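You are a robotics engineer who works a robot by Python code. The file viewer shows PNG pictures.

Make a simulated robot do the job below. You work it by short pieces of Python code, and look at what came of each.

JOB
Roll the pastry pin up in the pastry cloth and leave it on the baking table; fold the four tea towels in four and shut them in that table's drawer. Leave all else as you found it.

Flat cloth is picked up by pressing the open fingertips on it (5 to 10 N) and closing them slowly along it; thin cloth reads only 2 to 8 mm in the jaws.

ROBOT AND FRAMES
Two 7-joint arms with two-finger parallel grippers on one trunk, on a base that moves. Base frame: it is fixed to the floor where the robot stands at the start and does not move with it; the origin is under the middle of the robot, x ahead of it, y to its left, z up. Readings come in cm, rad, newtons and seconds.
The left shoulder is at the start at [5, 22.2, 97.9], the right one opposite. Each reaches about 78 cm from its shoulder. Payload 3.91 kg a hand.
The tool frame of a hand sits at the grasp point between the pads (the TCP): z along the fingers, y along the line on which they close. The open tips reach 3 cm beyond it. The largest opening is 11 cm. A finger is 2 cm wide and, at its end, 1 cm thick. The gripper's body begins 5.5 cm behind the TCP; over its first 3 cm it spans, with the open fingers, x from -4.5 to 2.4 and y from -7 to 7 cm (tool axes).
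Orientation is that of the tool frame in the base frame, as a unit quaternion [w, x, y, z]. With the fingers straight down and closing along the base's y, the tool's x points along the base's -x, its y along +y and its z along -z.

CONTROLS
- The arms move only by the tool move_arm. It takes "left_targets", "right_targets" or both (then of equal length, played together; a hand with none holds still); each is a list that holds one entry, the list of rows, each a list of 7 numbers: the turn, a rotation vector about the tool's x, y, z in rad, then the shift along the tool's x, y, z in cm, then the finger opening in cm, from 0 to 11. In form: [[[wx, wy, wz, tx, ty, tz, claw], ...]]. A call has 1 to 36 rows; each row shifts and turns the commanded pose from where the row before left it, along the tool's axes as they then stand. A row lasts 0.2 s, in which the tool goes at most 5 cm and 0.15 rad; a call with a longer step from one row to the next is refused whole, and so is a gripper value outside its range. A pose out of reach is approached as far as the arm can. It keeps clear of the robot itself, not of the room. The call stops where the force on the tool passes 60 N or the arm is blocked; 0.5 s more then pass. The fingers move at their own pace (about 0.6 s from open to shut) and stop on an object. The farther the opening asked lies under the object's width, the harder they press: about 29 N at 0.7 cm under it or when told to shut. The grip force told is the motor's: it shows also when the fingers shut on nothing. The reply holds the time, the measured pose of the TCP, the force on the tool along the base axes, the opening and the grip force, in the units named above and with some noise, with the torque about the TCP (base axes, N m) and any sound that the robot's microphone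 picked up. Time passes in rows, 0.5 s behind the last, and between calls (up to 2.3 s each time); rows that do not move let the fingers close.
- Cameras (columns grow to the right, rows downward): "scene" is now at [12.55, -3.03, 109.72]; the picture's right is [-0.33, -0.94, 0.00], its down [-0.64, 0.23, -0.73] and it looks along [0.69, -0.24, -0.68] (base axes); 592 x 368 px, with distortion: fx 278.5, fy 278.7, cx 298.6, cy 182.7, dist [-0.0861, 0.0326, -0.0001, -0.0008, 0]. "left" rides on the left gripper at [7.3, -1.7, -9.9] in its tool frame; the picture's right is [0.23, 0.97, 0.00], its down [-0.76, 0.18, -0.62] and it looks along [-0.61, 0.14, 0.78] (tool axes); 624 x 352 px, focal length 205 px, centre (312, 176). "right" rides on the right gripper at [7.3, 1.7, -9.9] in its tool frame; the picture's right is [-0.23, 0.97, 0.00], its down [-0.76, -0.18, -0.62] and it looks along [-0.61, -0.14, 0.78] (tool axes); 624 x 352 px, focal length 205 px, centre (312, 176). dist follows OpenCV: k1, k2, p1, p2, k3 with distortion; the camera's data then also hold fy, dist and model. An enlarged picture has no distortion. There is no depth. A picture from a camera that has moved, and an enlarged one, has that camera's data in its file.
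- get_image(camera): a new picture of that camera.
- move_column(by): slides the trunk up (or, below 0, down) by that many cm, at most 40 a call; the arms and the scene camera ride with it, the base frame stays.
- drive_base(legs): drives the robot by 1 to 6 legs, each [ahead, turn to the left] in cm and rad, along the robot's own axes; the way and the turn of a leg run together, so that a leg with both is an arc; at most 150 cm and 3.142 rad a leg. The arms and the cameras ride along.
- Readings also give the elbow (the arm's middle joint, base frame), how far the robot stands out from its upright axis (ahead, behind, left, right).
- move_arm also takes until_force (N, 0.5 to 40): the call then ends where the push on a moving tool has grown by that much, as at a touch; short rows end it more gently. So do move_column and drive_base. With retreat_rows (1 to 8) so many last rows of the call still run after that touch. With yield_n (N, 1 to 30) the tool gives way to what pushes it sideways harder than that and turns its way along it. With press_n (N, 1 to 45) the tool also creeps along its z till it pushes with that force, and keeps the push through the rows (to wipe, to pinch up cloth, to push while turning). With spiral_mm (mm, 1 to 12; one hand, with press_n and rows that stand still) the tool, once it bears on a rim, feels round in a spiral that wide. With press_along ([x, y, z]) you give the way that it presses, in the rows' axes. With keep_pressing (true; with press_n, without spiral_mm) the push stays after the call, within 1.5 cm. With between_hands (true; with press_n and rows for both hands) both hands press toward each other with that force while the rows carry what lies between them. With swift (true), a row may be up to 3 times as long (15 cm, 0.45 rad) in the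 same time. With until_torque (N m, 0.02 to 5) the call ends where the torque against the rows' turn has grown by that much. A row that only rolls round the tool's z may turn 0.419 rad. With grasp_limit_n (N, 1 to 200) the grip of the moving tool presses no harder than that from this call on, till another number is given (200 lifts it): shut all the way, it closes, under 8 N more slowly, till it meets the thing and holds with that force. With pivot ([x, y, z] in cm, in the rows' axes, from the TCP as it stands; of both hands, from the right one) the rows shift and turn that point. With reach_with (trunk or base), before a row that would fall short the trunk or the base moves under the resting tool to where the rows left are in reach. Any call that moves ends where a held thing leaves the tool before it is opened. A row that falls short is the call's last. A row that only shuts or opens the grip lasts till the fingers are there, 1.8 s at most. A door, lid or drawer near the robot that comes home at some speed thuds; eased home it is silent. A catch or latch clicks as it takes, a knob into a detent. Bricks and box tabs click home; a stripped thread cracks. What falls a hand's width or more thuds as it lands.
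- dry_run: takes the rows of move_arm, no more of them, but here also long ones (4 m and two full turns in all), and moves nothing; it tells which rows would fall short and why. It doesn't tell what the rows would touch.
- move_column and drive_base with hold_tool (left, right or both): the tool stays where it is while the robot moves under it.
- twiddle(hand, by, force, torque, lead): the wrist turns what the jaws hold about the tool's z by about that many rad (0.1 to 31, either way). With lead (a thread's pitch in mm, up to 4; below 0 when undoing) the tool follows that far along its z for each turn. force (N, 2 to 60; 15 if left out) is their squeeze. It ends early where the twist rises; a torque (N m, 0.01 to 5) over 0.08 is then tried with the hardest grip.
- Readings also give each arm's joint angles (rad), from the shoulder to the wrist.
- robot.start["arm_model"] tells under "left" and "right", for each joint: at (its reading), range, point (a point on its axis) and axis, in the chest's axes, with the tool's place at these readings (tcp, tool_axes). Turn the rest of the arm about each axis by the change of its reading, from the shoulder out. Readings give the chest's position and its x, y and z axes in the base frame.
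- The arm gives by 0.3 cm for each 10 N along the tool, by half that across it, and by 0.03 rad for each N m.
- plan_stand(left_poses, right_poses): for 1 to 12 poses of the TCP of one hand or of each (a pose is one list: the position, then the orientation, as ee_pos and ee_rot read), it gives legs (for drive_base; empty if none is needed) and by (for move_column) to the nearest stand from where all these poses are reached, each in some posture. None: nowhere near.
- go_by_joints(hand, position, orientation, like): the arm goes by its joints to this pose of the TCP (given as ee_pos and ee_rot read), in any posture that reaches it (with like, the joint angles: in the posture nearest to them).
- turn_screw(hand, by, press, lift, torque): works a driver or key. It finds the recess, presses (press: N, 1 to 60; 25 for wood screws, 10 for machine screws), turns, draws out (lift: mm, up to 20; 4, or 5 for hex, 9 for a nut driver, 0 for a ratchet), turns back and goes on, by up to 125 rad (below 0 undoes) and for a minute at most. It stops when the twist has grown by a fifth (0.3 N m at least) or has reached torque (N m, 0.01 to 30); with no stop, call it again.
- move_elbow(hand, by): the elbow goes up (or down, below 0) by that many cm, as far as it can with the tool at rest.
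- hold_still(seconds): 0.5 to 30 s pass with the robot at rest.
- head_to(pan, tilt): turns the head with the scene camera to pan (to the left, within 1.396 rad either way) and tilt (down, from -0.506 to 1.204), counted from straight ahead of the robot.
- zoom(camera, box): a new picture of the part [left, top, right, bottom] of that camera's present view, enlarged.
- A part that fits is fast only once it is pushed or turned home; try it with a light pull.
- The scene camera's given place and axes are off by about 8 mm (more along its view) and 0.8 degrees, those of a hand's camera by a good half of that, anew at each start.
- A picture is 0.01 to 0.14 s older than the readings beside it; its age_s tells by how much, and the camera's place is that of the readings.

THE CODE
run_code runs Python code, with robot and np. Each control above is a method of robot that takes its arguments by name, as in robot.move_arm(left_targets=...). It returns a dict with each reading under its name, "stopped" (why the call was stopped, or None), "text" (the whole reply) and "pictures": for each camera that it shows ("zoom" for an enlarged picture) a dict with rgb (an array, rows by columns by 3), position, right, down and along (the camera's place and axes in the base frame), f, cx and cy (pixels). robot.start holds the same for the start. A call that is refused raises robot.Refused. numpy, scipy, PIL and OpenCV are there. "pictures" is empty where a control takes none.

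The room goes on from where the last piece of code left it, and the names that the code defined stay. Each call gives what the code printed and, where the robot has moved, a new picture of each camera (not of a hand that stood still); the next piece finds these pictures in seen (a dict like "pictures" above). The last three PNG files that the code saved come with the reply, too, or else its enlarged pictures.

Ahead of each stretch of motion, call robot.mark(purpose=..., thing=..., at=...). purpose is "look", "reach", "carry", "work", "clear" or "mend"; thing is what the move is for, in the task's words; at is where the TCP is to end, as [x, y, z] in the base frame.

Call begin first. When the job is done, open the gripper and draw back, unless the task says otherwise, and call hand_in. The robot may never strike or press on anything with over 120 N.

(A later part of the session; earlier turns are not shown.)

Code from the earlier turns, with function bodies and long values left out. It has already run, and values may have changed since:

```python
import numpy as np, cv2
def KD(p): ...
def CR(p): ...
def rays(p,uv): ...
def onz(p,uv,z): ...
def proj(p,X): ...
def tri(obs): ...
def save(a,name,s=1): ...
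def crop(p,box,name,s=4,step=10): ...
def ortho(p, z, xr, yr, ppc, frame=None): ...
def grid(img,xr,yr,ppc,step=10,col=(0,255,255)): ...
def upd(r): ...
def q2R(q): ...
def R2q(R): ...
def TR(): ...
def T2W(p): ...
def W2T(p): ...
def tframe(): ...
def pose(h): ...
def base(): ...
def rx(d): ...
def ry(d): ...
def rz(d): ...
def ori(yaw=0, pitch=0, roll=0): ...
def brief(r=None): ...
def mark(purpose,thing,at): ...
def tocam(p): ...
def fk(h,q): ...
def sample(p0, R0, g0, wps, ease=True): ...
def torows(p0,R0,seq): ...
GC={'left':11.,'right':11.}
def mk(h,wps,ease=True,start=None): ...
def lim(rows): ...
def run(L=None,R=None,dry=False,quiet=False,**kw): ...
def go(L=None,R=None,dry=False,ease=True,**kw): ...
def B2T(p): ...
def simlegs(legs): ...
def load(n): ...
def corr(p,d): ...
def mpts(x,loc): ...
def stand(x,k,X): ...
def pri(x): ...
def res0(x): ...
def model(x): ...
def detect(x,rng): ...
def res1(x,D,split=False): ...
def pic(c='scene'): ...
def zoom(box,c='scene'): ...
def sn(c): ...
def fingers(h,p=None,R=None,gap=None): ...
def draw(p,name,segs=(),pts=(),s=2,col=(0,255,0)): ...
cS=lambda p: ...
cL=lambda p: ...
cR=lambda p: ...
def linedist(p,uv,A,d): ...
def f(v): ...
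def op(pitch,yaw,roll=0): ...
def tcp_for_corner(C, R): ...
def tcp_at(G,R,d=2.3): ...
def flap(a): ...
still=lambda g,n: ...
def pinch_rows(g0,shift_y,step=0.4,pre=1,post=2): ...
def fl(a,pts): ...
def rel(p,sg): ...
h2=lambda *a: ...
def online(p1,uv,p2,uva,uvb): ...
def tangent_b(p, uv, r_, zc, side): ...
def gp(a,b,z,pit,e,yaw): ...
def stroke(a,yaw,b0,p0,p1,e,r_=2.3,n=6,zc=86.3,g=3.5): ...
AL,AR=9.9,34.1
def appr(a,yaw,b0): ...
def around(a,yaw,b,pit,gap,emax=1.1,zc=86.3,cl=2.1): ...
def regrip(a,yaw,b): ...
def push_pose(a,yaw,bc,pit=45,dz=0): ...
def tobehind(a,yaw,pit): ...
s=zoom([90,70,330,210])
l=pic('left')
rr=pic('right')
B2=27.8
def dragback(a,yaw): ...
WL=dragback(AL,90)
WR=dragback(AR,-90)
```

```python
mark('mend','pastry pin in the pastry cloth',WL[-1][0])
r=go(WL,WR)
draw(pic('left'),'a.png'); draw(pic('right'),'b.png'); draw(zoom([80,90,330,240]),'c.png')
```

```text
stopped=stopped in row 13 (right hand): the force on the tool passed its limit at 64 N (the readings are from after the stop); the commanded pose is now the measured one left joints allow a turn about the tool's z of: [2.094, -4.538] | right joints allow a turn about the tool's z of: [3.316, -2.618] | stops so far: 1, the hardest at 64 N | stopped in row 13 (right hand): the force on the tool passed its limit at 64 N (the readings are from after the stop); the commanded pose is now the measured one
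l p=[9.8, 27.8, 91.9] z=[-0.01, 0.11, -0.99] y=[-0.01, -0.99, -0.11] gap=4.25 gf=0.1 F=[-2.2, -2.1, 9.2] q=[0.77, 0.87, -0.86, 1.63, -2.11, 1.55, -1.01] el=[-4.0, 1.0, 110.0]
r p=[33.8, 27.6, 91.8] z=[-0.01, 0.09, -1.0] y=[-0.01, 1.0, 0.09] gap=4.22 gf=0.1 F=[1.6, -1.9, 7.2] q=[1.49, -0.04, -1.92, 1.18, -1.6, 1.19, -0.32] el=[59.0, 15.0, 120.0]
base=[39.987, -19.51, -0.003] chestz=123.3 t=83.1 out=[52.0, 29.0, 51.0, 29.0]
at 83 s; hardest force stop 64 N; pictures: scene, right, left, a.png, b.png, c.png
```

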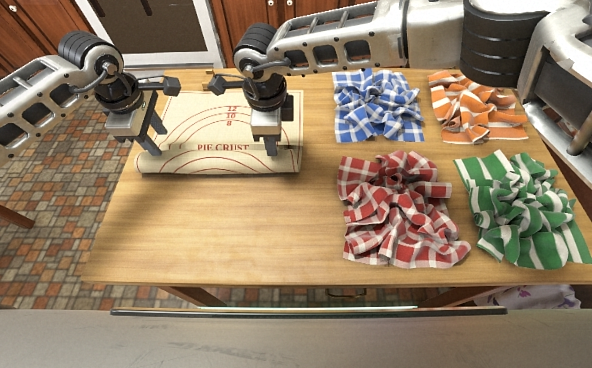

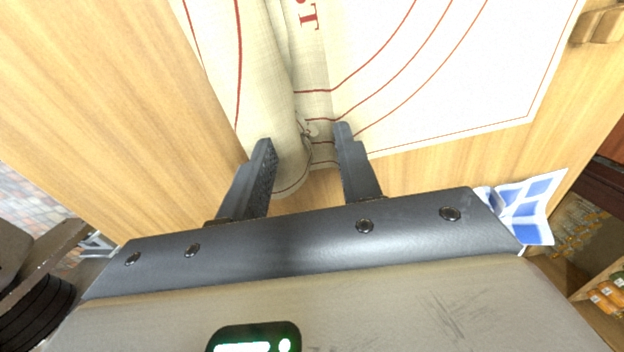

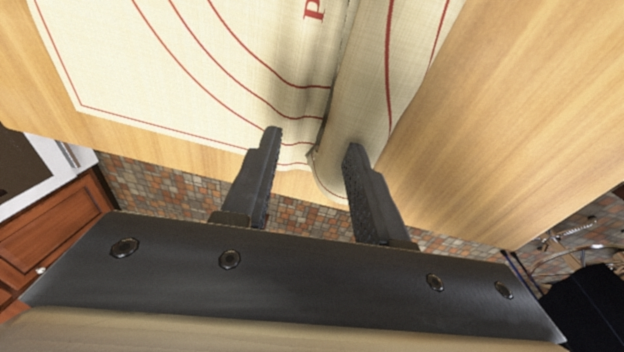

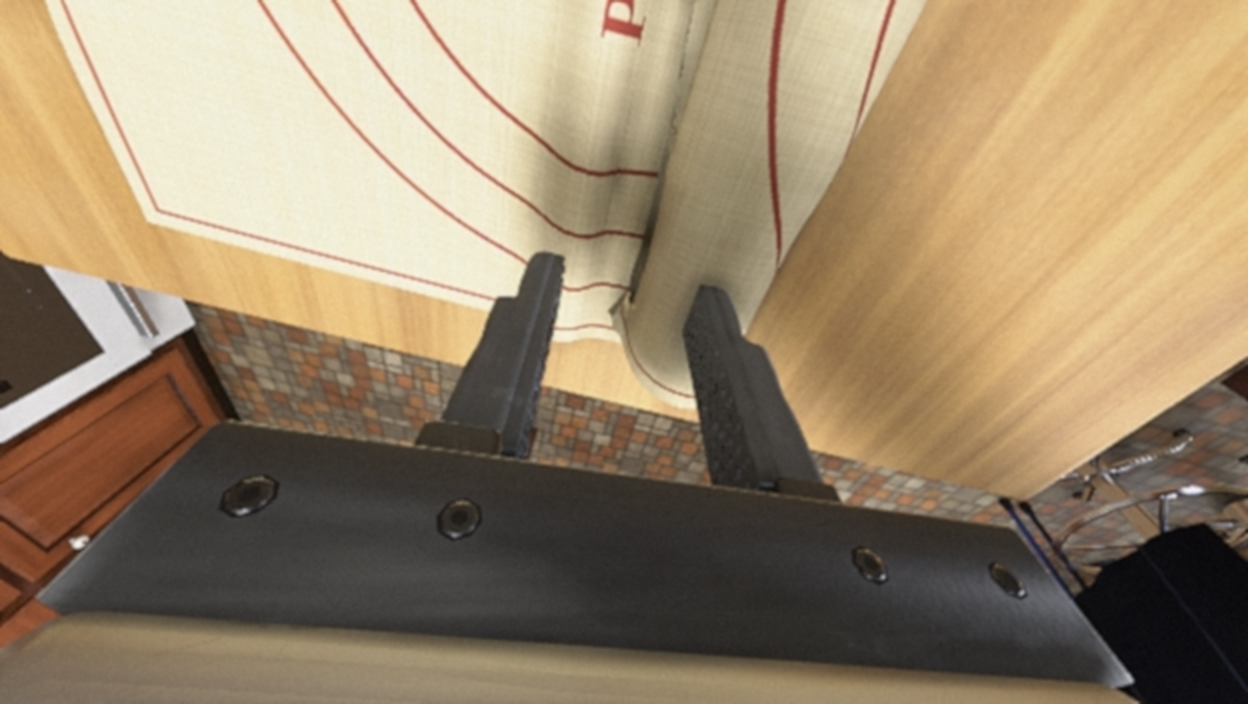

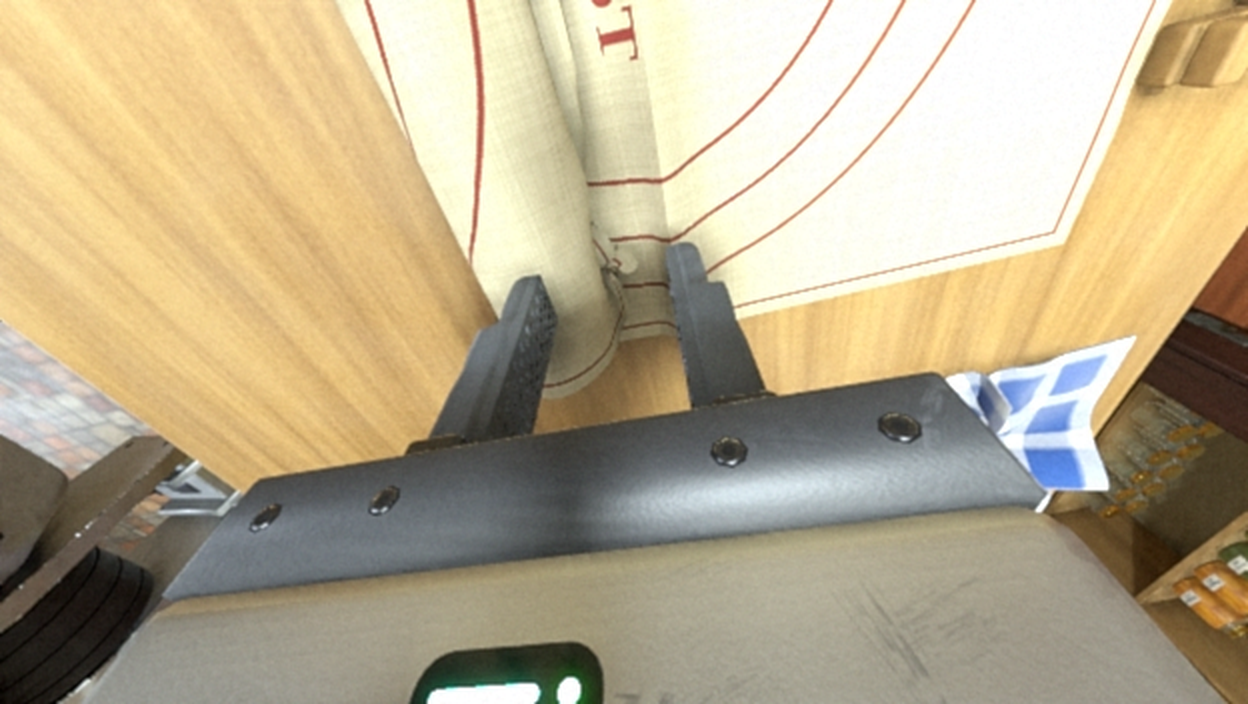

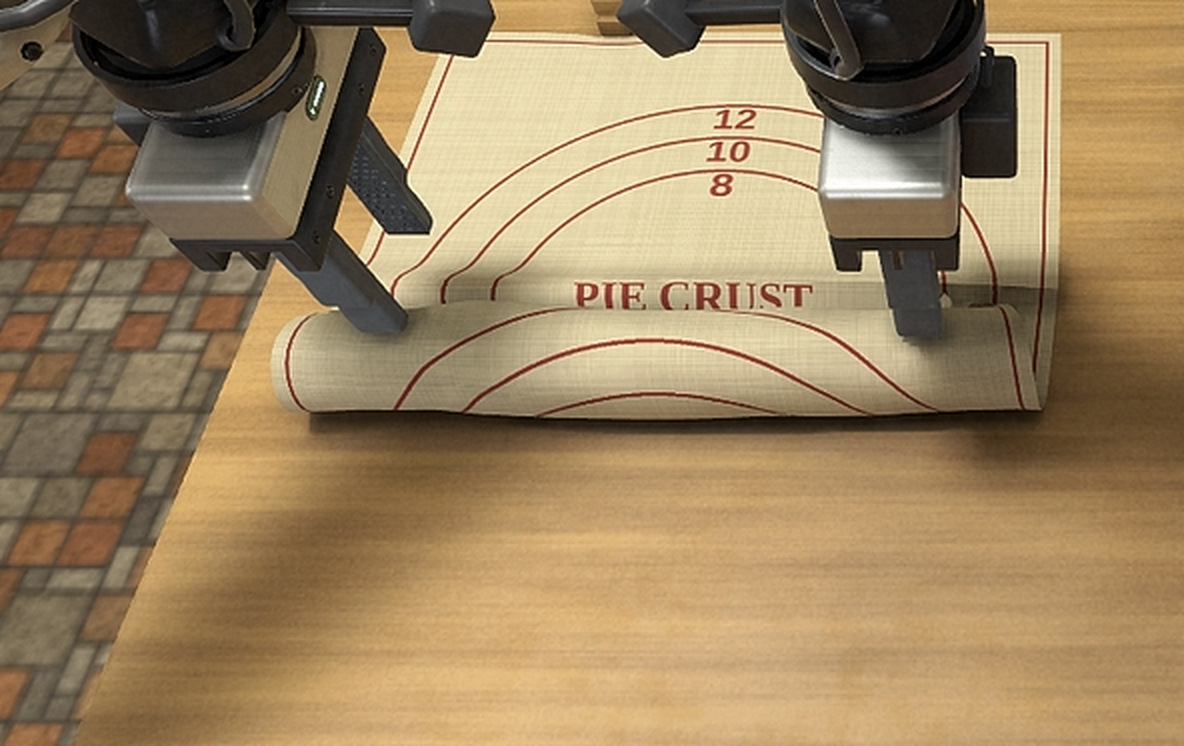

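```python
zl=zoom([250,0,420,215],'left'); zr_=zoom([220,0,390,215],'right'); s=zoom([120,125,315,195])
draw(zl,'a.png'); draw(zr_,'b.png'); draw(s,'c.png')
s0=zoom([80,90,330,240])
print([tangent_b(s0,h2(*u),2.35,86.35,1) for u in[(330,311),(420,305),(650,307),(850,309),(1000,306)]])
print([tangent_b(s0,h2(*u),2.35,86.35,-1) for u in[(310,412),(420,410),(650,418),(850,414),(1030,409)]])
```

```text
[(6.4, 25.26), (10.4, 25.59), (21.1, 25.41), (30.4, 25.24), (37.3, 25.37)]
[(5.2, 25.31), (10.3, 25.4), (21.1, 24.9), (30.3, 25.08), (38.6, 25.32)]
at 83 s; pictures: a.png, b.png, c.png
```

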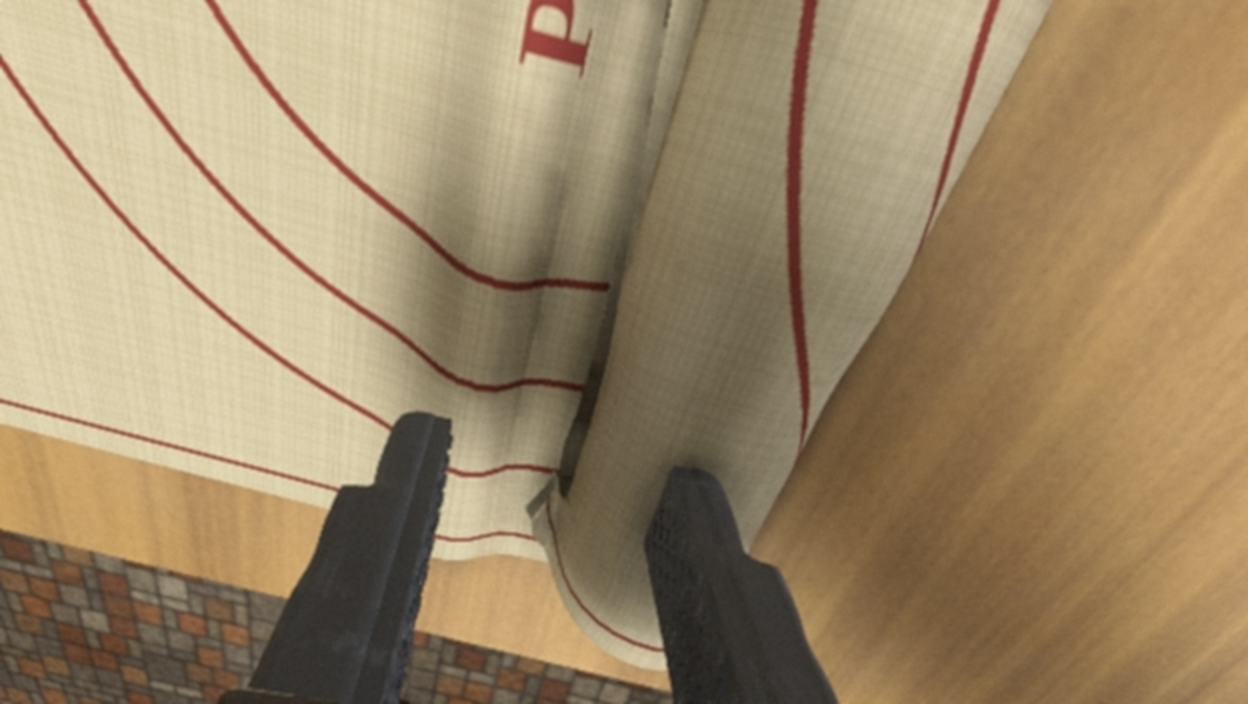

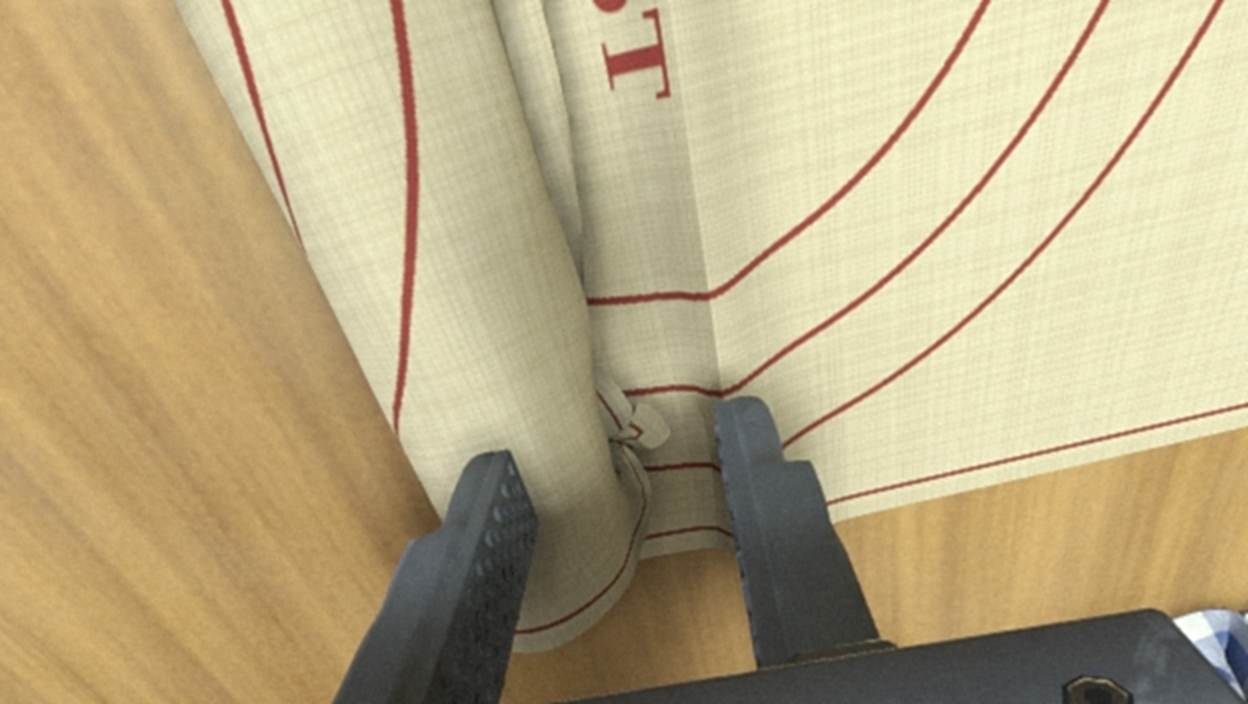

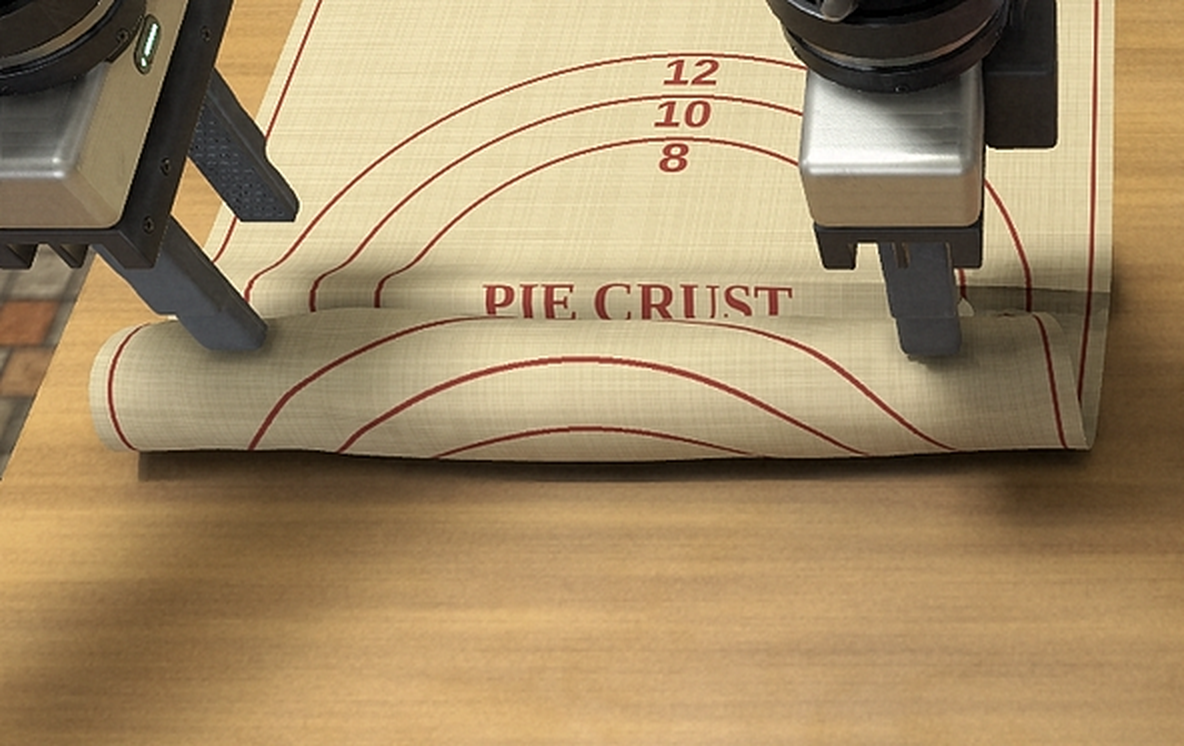

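```python
GC['left']=GC['right']=4.2
B2=25.35
def hover(a,yaw):
    p,R=pose('left' if yaw>0 else 'right')
    P,R2=gp(a,B2,86.35,22,0.7,yaw)
    return [(p+[0,-0.3,1.0],R,4.6,1),(P-R2[:,2]*3.2+[0,0.3,0.2],R2,6.4,4)]
WL=hover(AL,90);WR=hover(AR,-90)
for P,R,g in sample(*pose('left'),4.2,WL): print(round(g,1),'far',(P+R@[0,-g/2,3]).round(1),'near',(P+R@[0,g/2,3]).round(1))
mark('mend','pastry pin in the pastry cloth',WL[-1][0])
r=go(WL,WR)
s=zoom([80,90,330,240]); draw(s,'c.png',[(np.array([4,B2,86.35])+2.35*np.array([0,np.cos(t_),np.sin(t_)]),np.array([40,B2,86.35])+2.35*np.array([0,np.cos(t_),np.sin(t_)])) for t_ in np.radians([37,217])])
```

```text
4.6 far [ 9.8 30.1 90.2] near [ 9.8 25.6 89.7]
5.0 far [ 9.8 29.7 90.1] near [ 9.8 24.7 89.4]
5.5 far [ 9.8 28.9 90. ] near [ 9.8 23.6 88.8]
6.0 far [ 9.9 28.1 90. ] near [ 9.9 22.5 88.1]
6.4 far [ 9.9 27.7 90.1] near [ 9.9 21.7 87.7]
stopped=None left joints allow a turn about the tool's z of: [2.269, -4.538] | right joints allow a turn about the tool's z of: [3.316, -3.316] | stops so far: 1, the hardest at 64 N
l p=[9.8, 23.6, 91.1] z=[0.0, 0.38, -0.92] y=[0.0, -0.92, -0.38] gap=6.42 gf=0.0 F=[-1.7, -0.8, 2.6] q=[0.51, 1.1, -0.83, 2.0, -2.33, 1.23, -0.77] el=[-8.0, -6.0, 111.0]
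r p=[34.1, 23.7, 91.1] z=[0.0, 0.39, -0.92] y=[-0.0, 0.92, 0.39] gap=6.40 gf=0.0 F=[0.9, -0.5, 0.6] q=[1.57, -0.03, -2.08, 1.58, -2.02, 1.12, 0.24] el=[59.0, 15.0, 123.0]
base=[39.984, -19.532, -0.003] chestz=123.5 t=85.0 out=[48.0, 29.0, 55.0, 29.0]
at 85 s; pictures: scene, right, left, c.png
```

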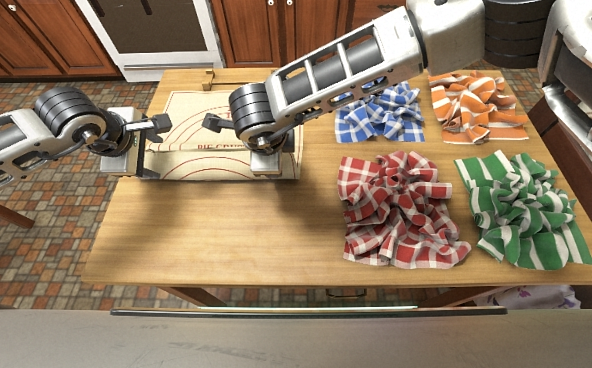

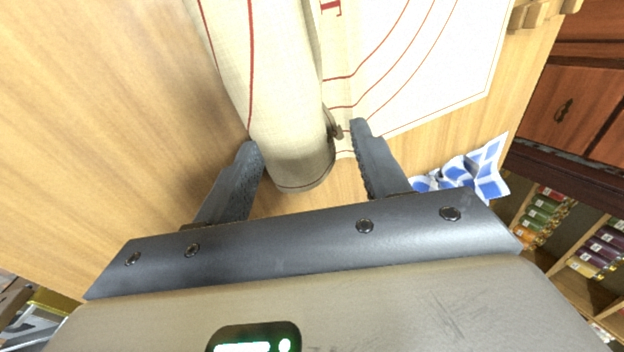

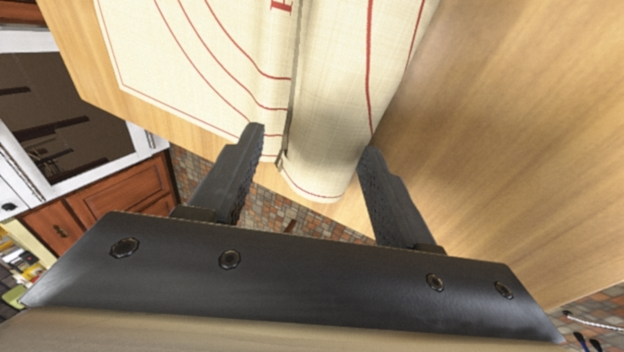

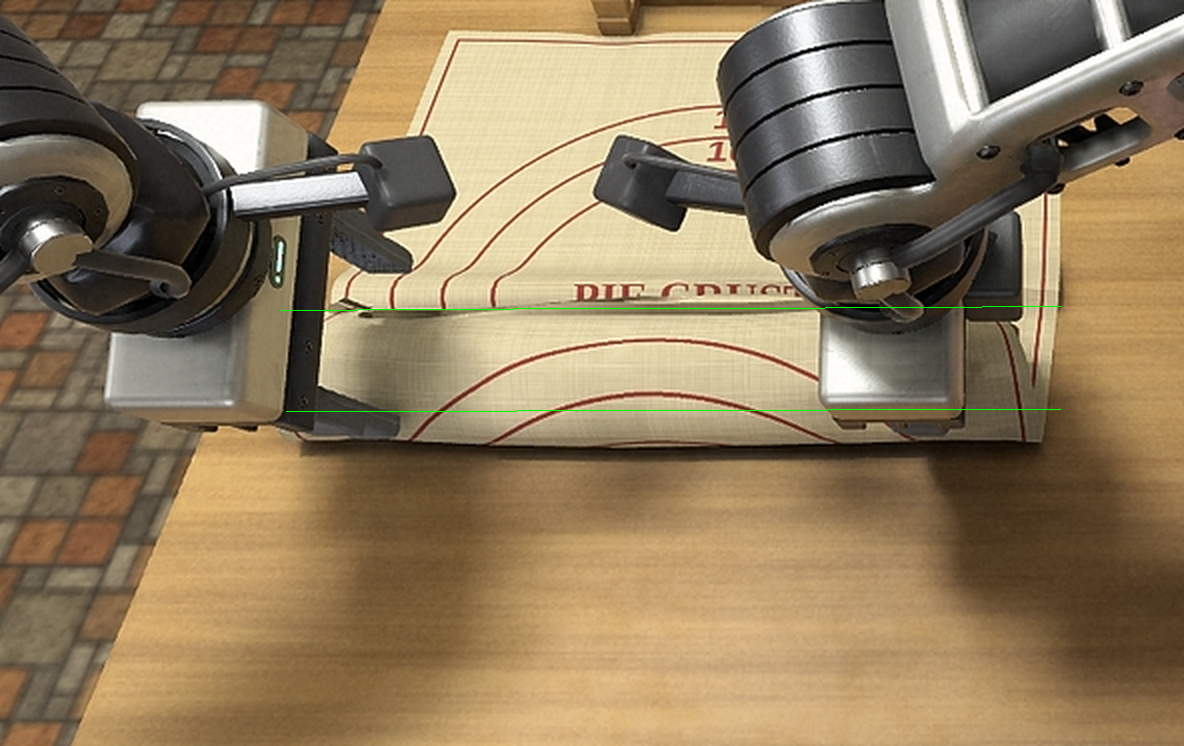

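```python
zl=zoom([220,10,400,215],'left'); zr_=zoom([200,10,380,215],'right')
def circ(a,b,z,r_,n=24):
    P=[np.array([a,b+r_*np.cos(t_),z+r_*np.sin(t_)]) for t_ in np.linspace(0,2*np.pi,n+1)]; return list(zip(P[:-1],P[1:]))
draw(zl,'a.png',circ(6,24.2,86.3,2.2)+circ(4,24.2,86.3,2.3)); draw(zr_,'b.png',circ(38,24.2,86.3,2.2)+circ(40,24.2,86.3,2.3))
print([tangent_b(s,h2(*u),2.35,86.35,1) for u in[(335,318),(420,318),(650,313),(780,314),(1000,321)]])
print([tangent_b(s,h2(*u),2.35,86.35,-1) for u in[(310,442),(420,442),(650,448),(850,444),(1030,441)]])
```

```text
[(6.7, 24.88), (10.6, 24.86), (21.2, 25.1), (27.2, 25.01), (37.2, 24.55)]
[(5.7, 23.69), (10.8, 23.67), (21.4, 23.31), (30.4, 23.49), (38.6, 23.62)]
at 85 s; pictures: a.png, b.png
```

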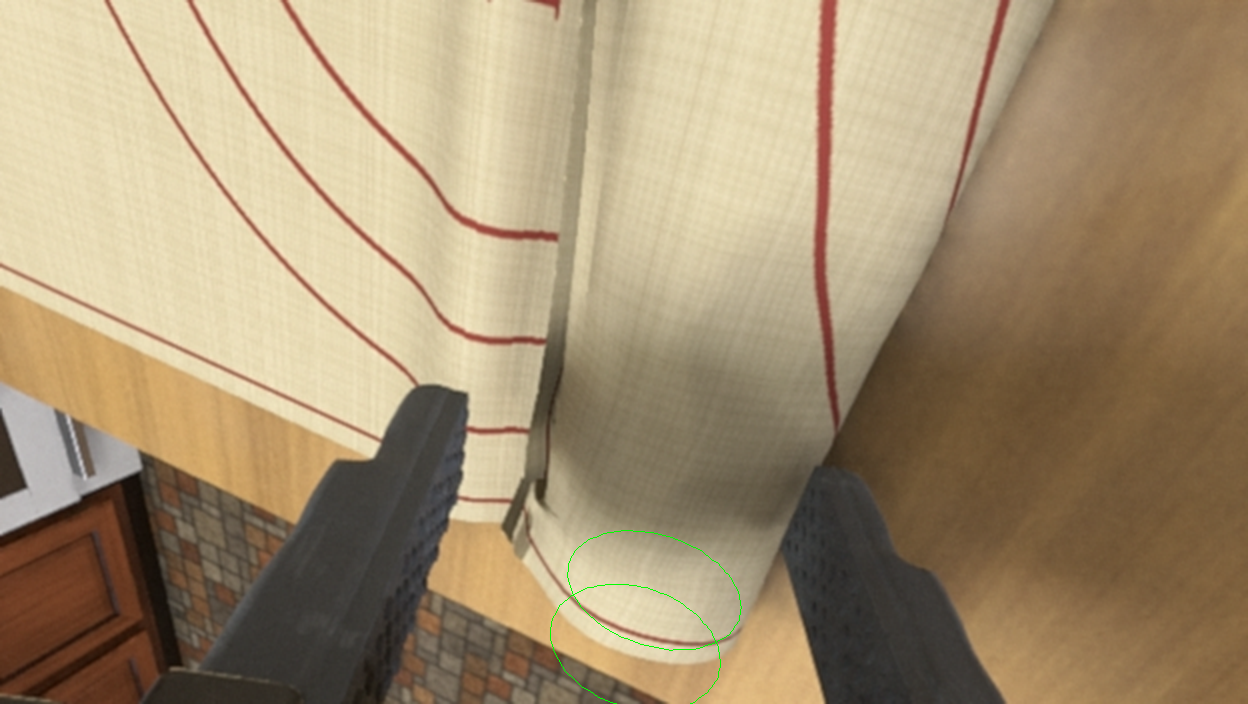

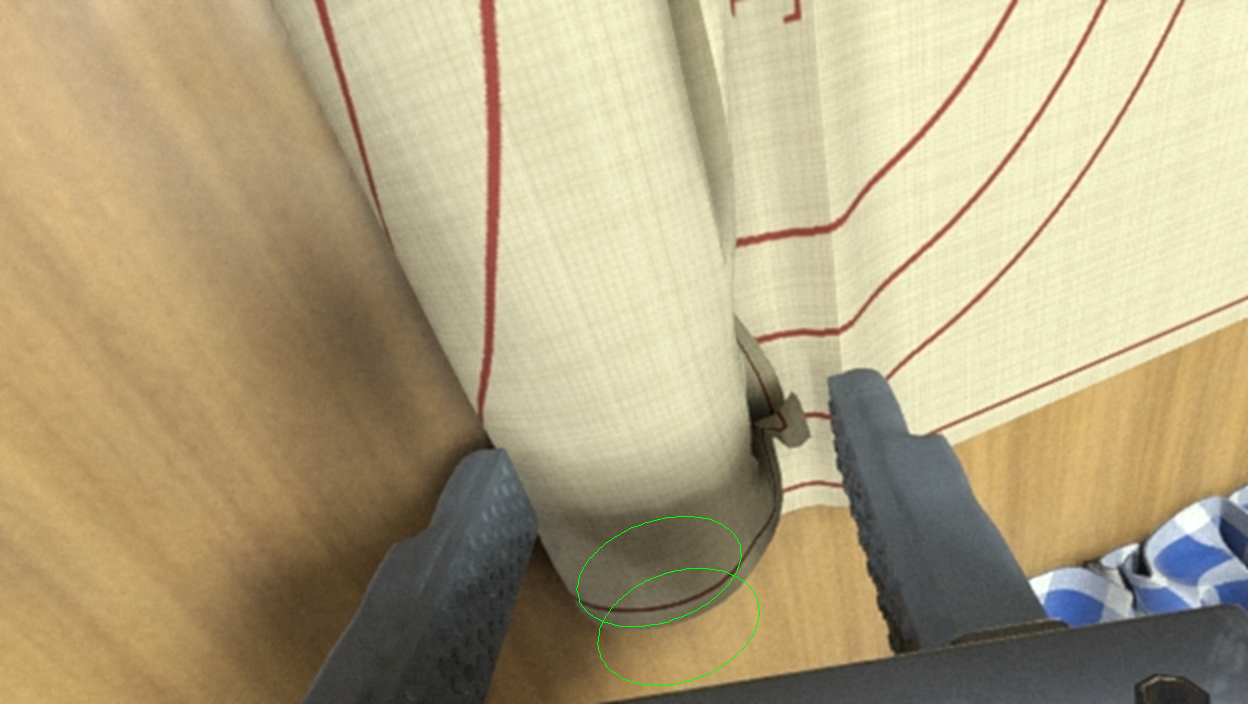

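```python
def by_near_tip(a,yaw,b,z,pit,gap):
    R=op(pit,yaw); n=rx(pit)@np.array([0,1.,0])
    return np.array([a,b,z])-3*R[:,2]+n*gap/2,R,gap
def regrab(a,yaw):
    W=[(*by_near_tip(a,yaw,21.15,87.0,22,6.4),1),(*by_near_tip(a,yaw,21.1,86.1,22,6.4),1),(*by_near_tip(a,yaw,21.65,84.85,22,6.4),2),(*by_near_tip(a,yaw,21.8,84.85,22,5.3),1)]
    P,R,_=by_near_tip(a,yaw,21.85,84.85,22,4.62); W+=[(P,R,4.2,1),(P,R,4.2,1)]
    return W
WL=regrab(AL,90);WR=regrab(AR,-90)
mark('mend','pastry pin in the pastry cloth',WL[-1][0])
r=go(WL,WR,until_force=25)
zl=zoom([220,10,400,215],'left'); zr_=zoom([200,10,380,215],'right'); draw(zl,'a.png'); draw(zr_,'b.png')
```

```text
stopped=None left joints allow a turn about the tool's z of: [2.443, -4.538] | right joints allow a turn about the tool's z of: [3.316, -3.491] | stops so far: 1, the hardest at 64 N
l p=[9.9, 23.0, 88.6] z=[0.0, 0.38, -0.92] y=[0.0, -0.92, -0.38] gap=4.64 gf=16.8 F=[-2.2, 2.1, 5.4] q=[0.46, 1.09, -0.85, 1.97, -2.38, 1.17, -0.76] el=[-8.0, -7.0, 110.0]
r p=[34.1, 23.0, 88.7] z=[0.0, 0.38, -0.92] y=[-0.0, 0.92, 0.38] gap=4.64 gf=16.8 F=[1.9, 1.5, 5.0] q=[1.52, -0.05, -2.1, 1.55, -2.06, 1.11, 0.27] el=[59.0, 15.0, 121.0]
base=[39.984, -19.532, -0.003] chestz=123.5 t=87.1 out=[47.0, 29.0, 55.0, 29.0]
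at 87 s; pictures: scene, right, left, a.png, b.png
```

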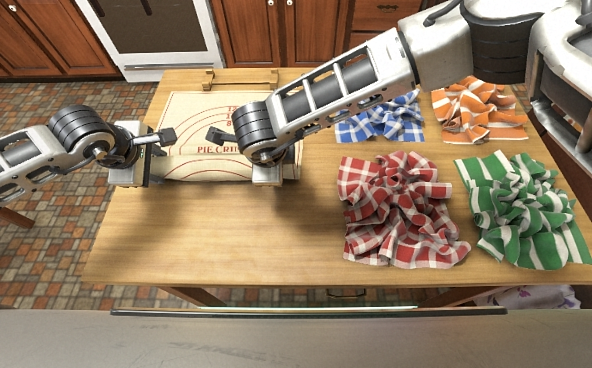

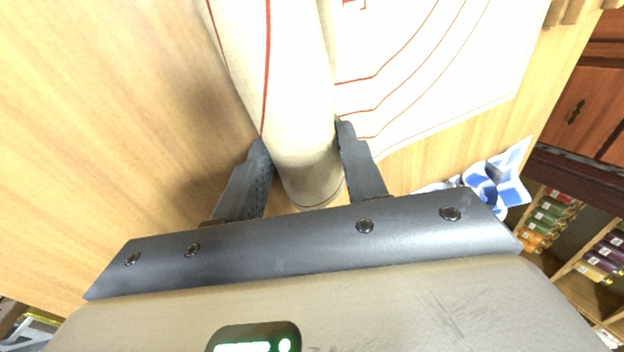

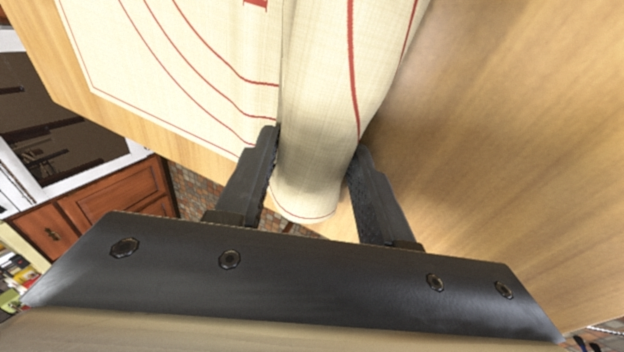

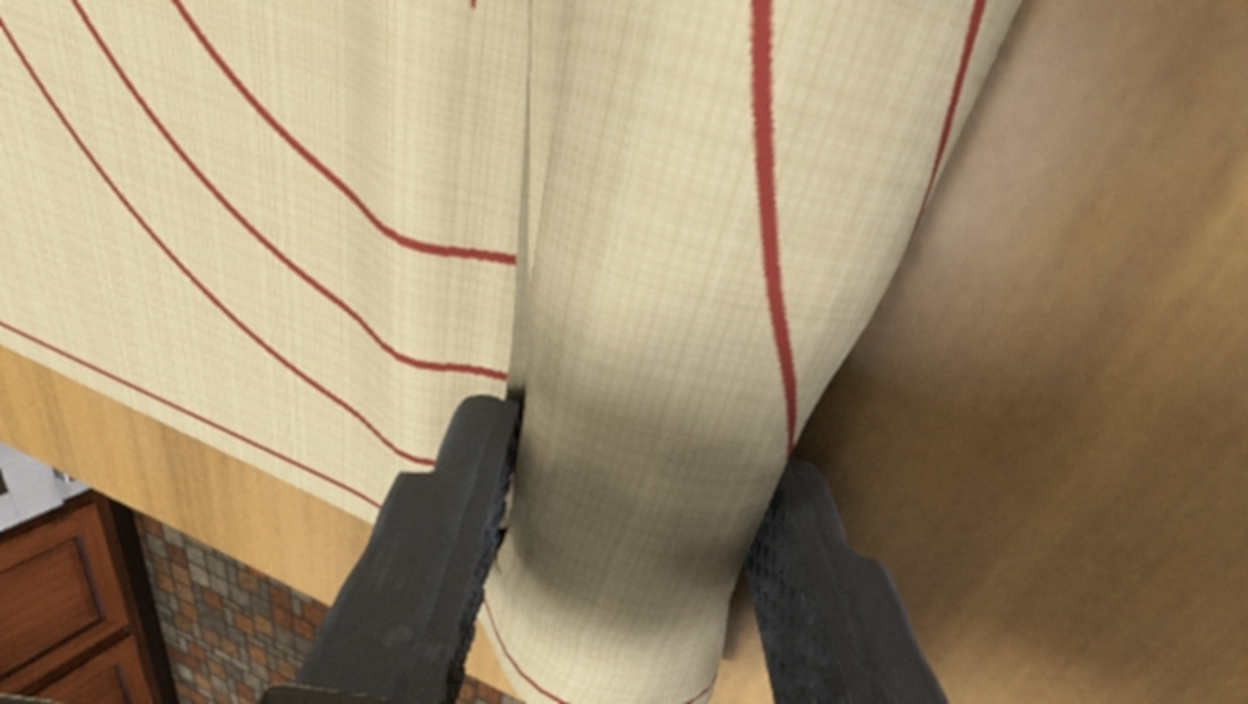

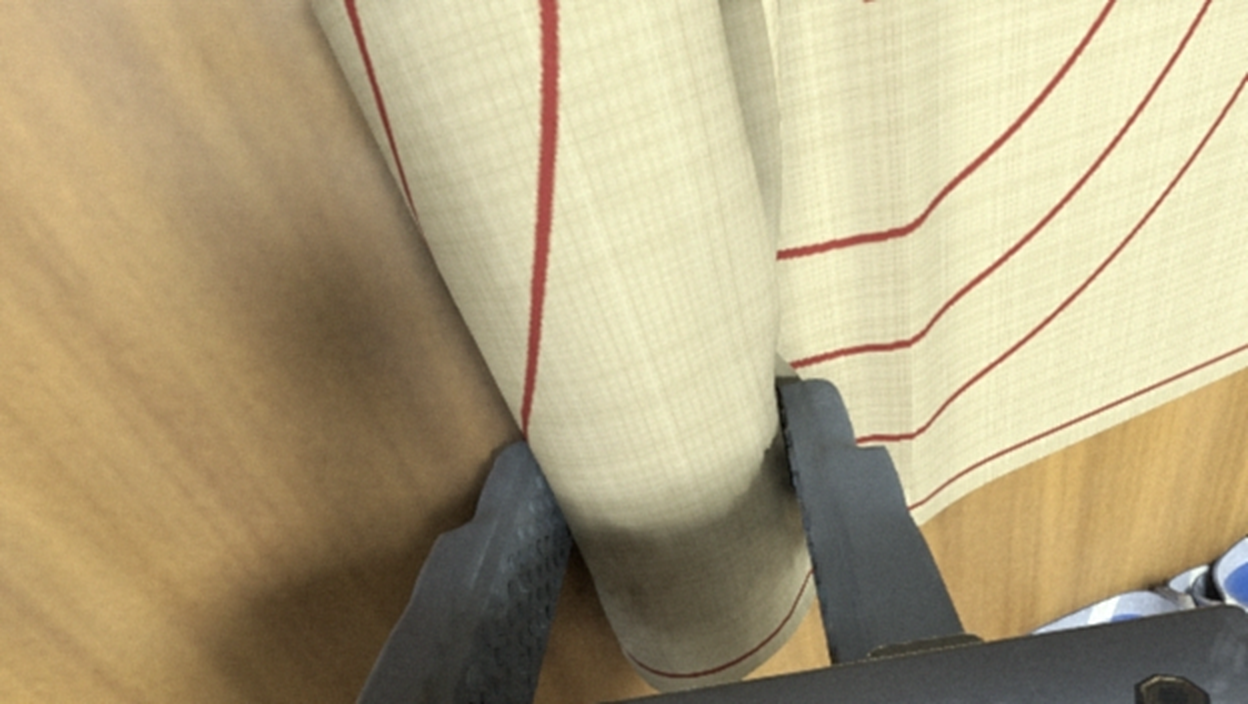

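```python
def drag2(a,yaw): return [(*gp(a,22.2,88.0,16,0.6,yaw),4.2,3),(*gp(a,16.5,88.3,-14,0.6,yaw),4.2,5),(*gp(a,12.5,87.0,-36,0.6,yaw),4.2,5),(*gp(a,12.0,86.65,-36,0.6,yaw),4.2,2)]
WL=drag2(AL,90);WR=drag2(AR,-90)
go(WL,WR,dry=True)
mark('work','pastry pin in the pastry cloth',WL[-1][0])
r=go(WL,WR)
draw(pic('left'),'a.png'); draw(pic('right'),'b.png'); draw(zoom([80,100,330,260]),'c.png')
```

```text
[(15, 1.0, 0.121), (15, 1.0, 0.121)]
every row is in reach
stopped=None left joints allow a turn about the tool's z of: [1.92, -3.84] | right joints allow a turn about the tool's z of: [3.84, -2.443] | stops so far: 1, the hardest at 64 N
l p=[9.9, 13.4, 88.5] z=[-0.0, -0.59, -0.8] y=[0.0, -0.8, 0.59] gap=4.62 gf=16.5 F=[0.2, -0.9, -0.9] q=[0.89, 0.92, -1.26, 1.56, -1.61, 1.84, -0.94] el=[-5.0, 1.0, 112.0]
r p=[34.1, 13.4, 88.5] z=[-0.0, -0.59, -0.81] y=[-0.0, 0.81, -0.59] gap=4.62 gf=16.7 F=[0.1, 1.6, 3.1] q=[1.26, -0.04, -1.82, 1.12, -1.17, 1.48, -0.47] el=[59.0, 14.0, 114.0]
base=[39.984, -19.532, -0.003] chestz=123.6 t=90.7 out=[50.0, 29.0, 52.0, 29.0]
at 91 s; pictures: scene, right, left, a.png, b.png, c.png
```

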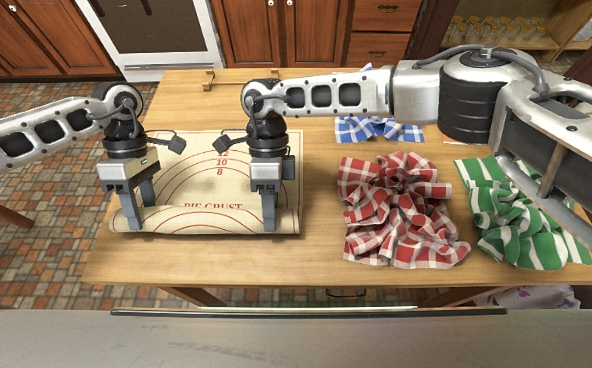

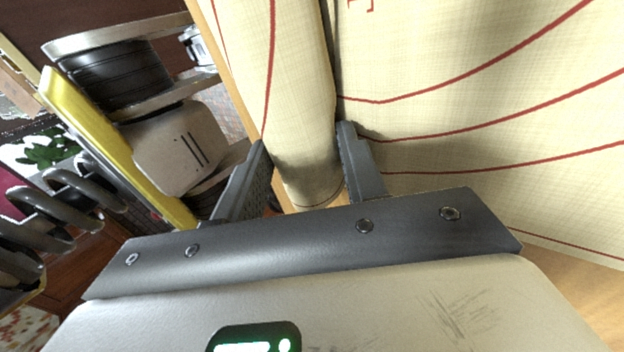

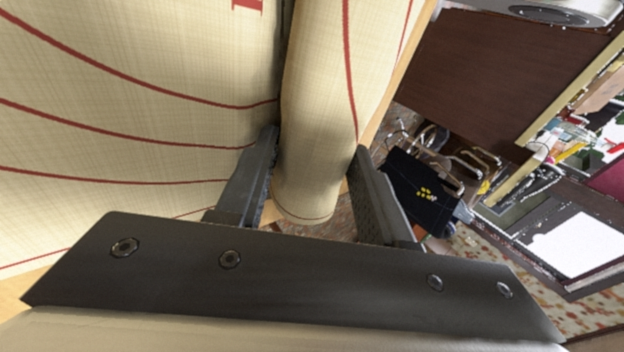

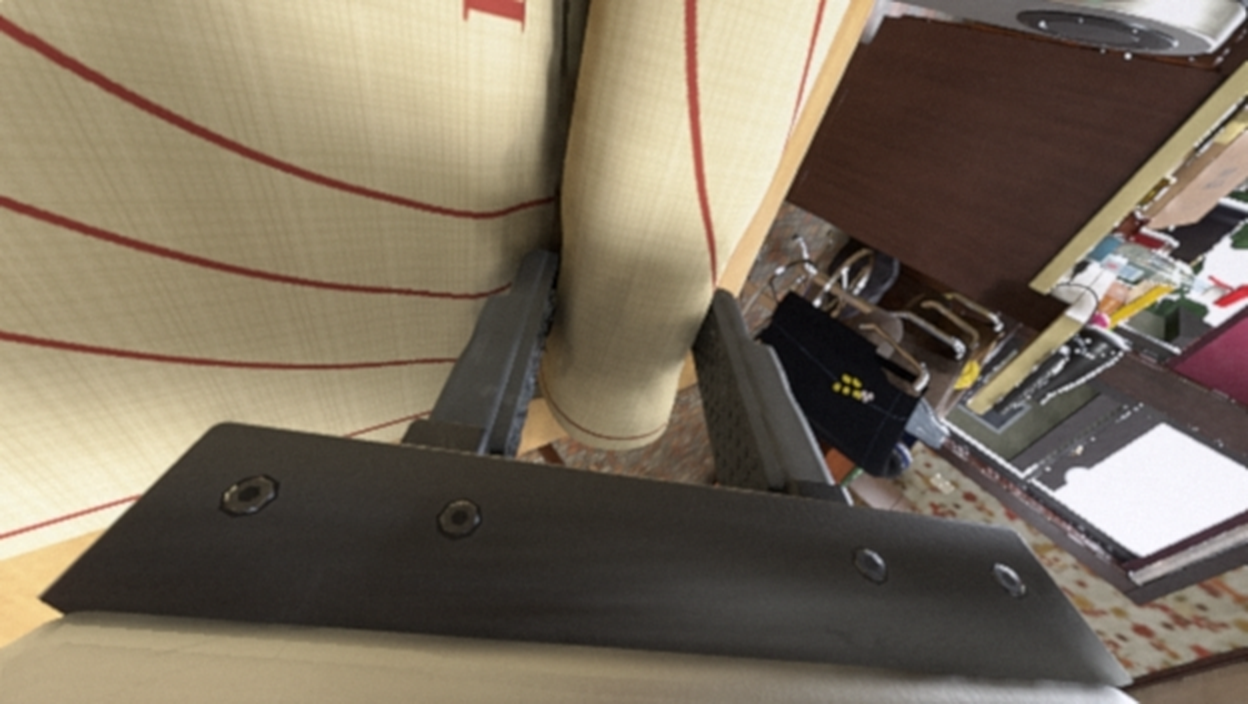

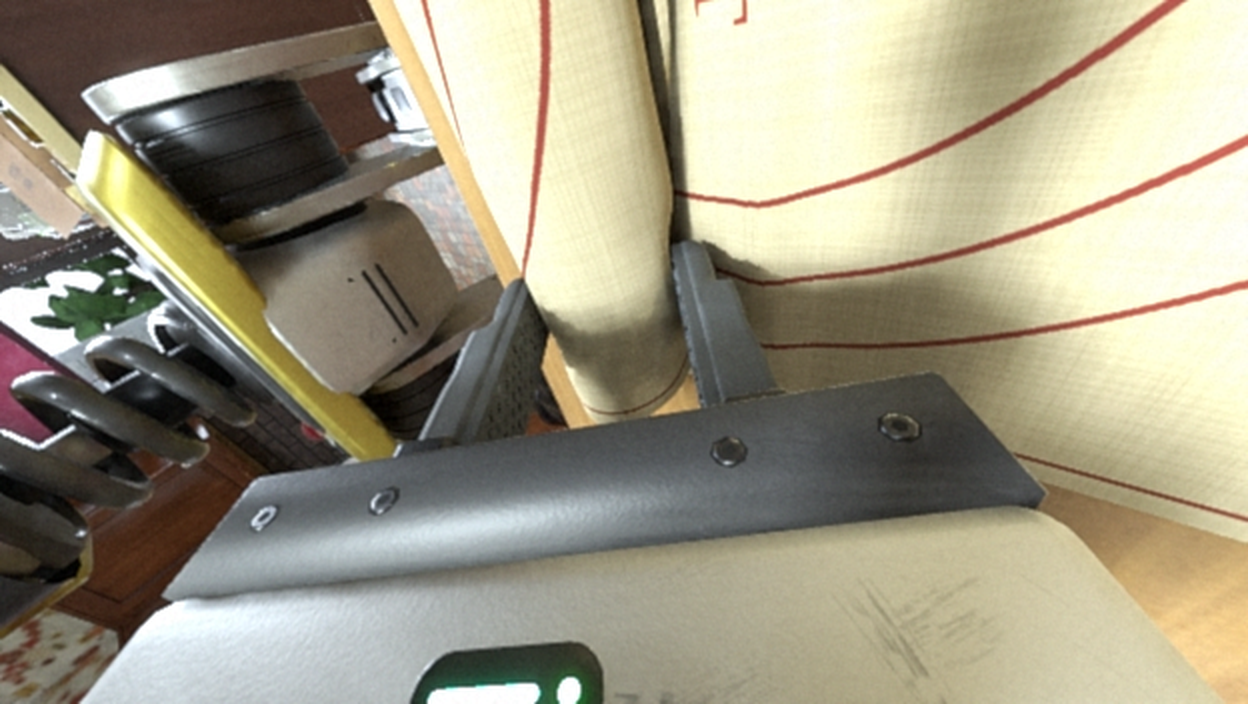

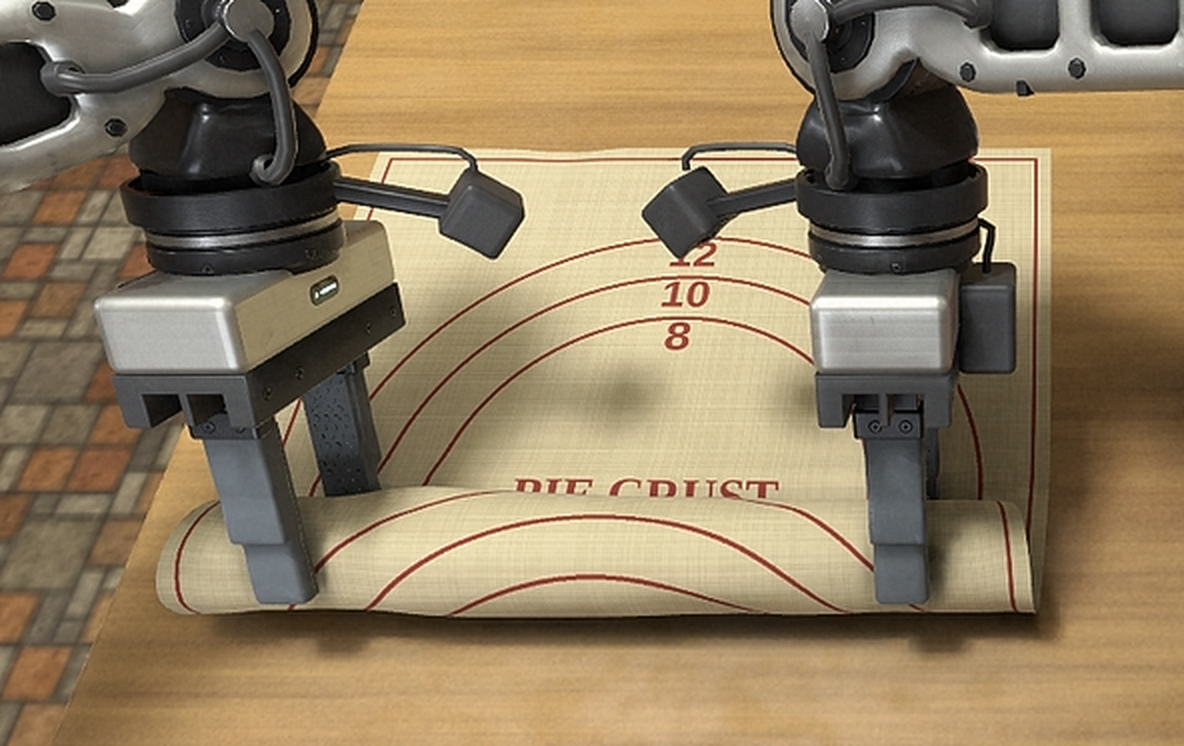

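```python
s=zoom([80,100,330,260]); print('tail',onz(s,np.array([[377,151],[1051,149]])/2,83.97).round(2).tolist())
RHO=0.3;RB=2.36
def tip_pose(a,yaw,pit,bc,zc,Rr,al,flat,pre=0.0):
    # flat: 0 = front corner bears, 1 = back corner bears
    u=np.array([0,np.sin(np.radians(al)),np.cos(np.radians(al))]); n=rx(pit)@np.array([0,1.,0]); R=op(pit,yaw)
    c=np.array([a,bc,zc-pre])+(Rr+RHO)*u
    return c-n*(1-RHO)*(1-2*flat)-R[:,2]*(3-RHO),R
def stroke_states(pit,Rr,a0=-40,a1=30,n=6):
    k=(Rr+RHO)/Rr; t1=k*np.radians(-pit-a0); t2=t1+2*(1-RHO)/Rr; t3=t2+k*np.radians(a1+pit)
    out=[]
    for f_ in np.linspace(0,1,n+1):
        th=t3*f_
        if th<=t1: out.append((th,a0+np.degrees(th/k),0))
        elif th<=t2: out.append((th,-pit,(th-t1)/(t2-t1)))
        else: out.append((th,-pit+np.degrees((th-t2)/k),1))
    return out
def pstroke(a,yaw,pit,b0,zc,Rr,pre=0.25,**k):
    S=stroke_states(pit,Rr,**k); return [tip_pose(a,yaw,pit,b0+RB*th,zc,Rr,al,fl_,pre) for th,al,fl_ in S], b0+RB*S[-1][0]
BC=12.0
P,b1=pstroke(AR,-90,8,BC,86.42,2.31); print(b1,[p[0].round(2).tolist() for p in P])
p,R=pose('right')
WR=[(p-R[:,2]*0.9,R,5.6,1),(np.array([AR,13.6,91.6]),op(-22,-90),6.2,3),(np.array([AR,11.5,93.4]),op(-6,-90),4,3),(P[0][0]+[0,0,1.6],P[0][1],0,3),(P[0][0],P[0][1],0,3)]
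for Pp,R_,g in sample(p,R,4.2,WR): print(round(g,1),'far',(Pp+R_@[0,g/2,3]).round(1),'near',(Pp+R_@[0,-g/2,3]).round(1))
go(None,WR,dry=True)
```

```text
tail [[3.92, 36.45, 83.97], [40.04, 36.37, 83.97]]
16.688039412298263 [[34.1, 9.25, 90.75], [34.1, 10.68, 91.15], [34.1, 12.2, 91.34], [34.1, 13.74, 91.45], [34.1, 15.28, 91.55], [34.1, 16.82, 91.48], [34.1, 18.31, 91.2]]
5.6 far [34.1 14.4 85.2] near [34.1  9.9 88.5]
5.8 far [34.1 14.6 85.9] near [34.1  9.8 89.2]
6.0 far [34.1 15.  86.8] near [34.1  9.7 89.6]
6.2 far [34.1 15.4 87.7] near [34.1  9.6 90. ]
5.5 far [34.1 14.9 88.7] near [34.1  9.7 90.3]
4.7 far [34.1 14.1 89.7] near [34.1  9.4 90.6]
4.0 far [34.1 13.2 90.2] near [34.1  9.2 90.6]
2.7 far [34.1 11.9 90.2] near [34.1  9.3 90.2]
1.3 far [34.1 10.6 89.9] near [34.1  9.3 89.8]
0.0 far [34.1  9.7 89.4] near [34.1  9.7 89.4]
0.0 far [34.1  9.7 88.8] near [34.1  9.7 88.8]
0.0 far [34.1  9.7 88.2] near [34.1  9.7 88.2]
0.0 far [34.1  9.7 87.8] near [34.1  9.7 87.8]
[(13, 1.08, 0.103)]
every row is in reach
at 91 s; pictures: scene, 156_zoom.png
```

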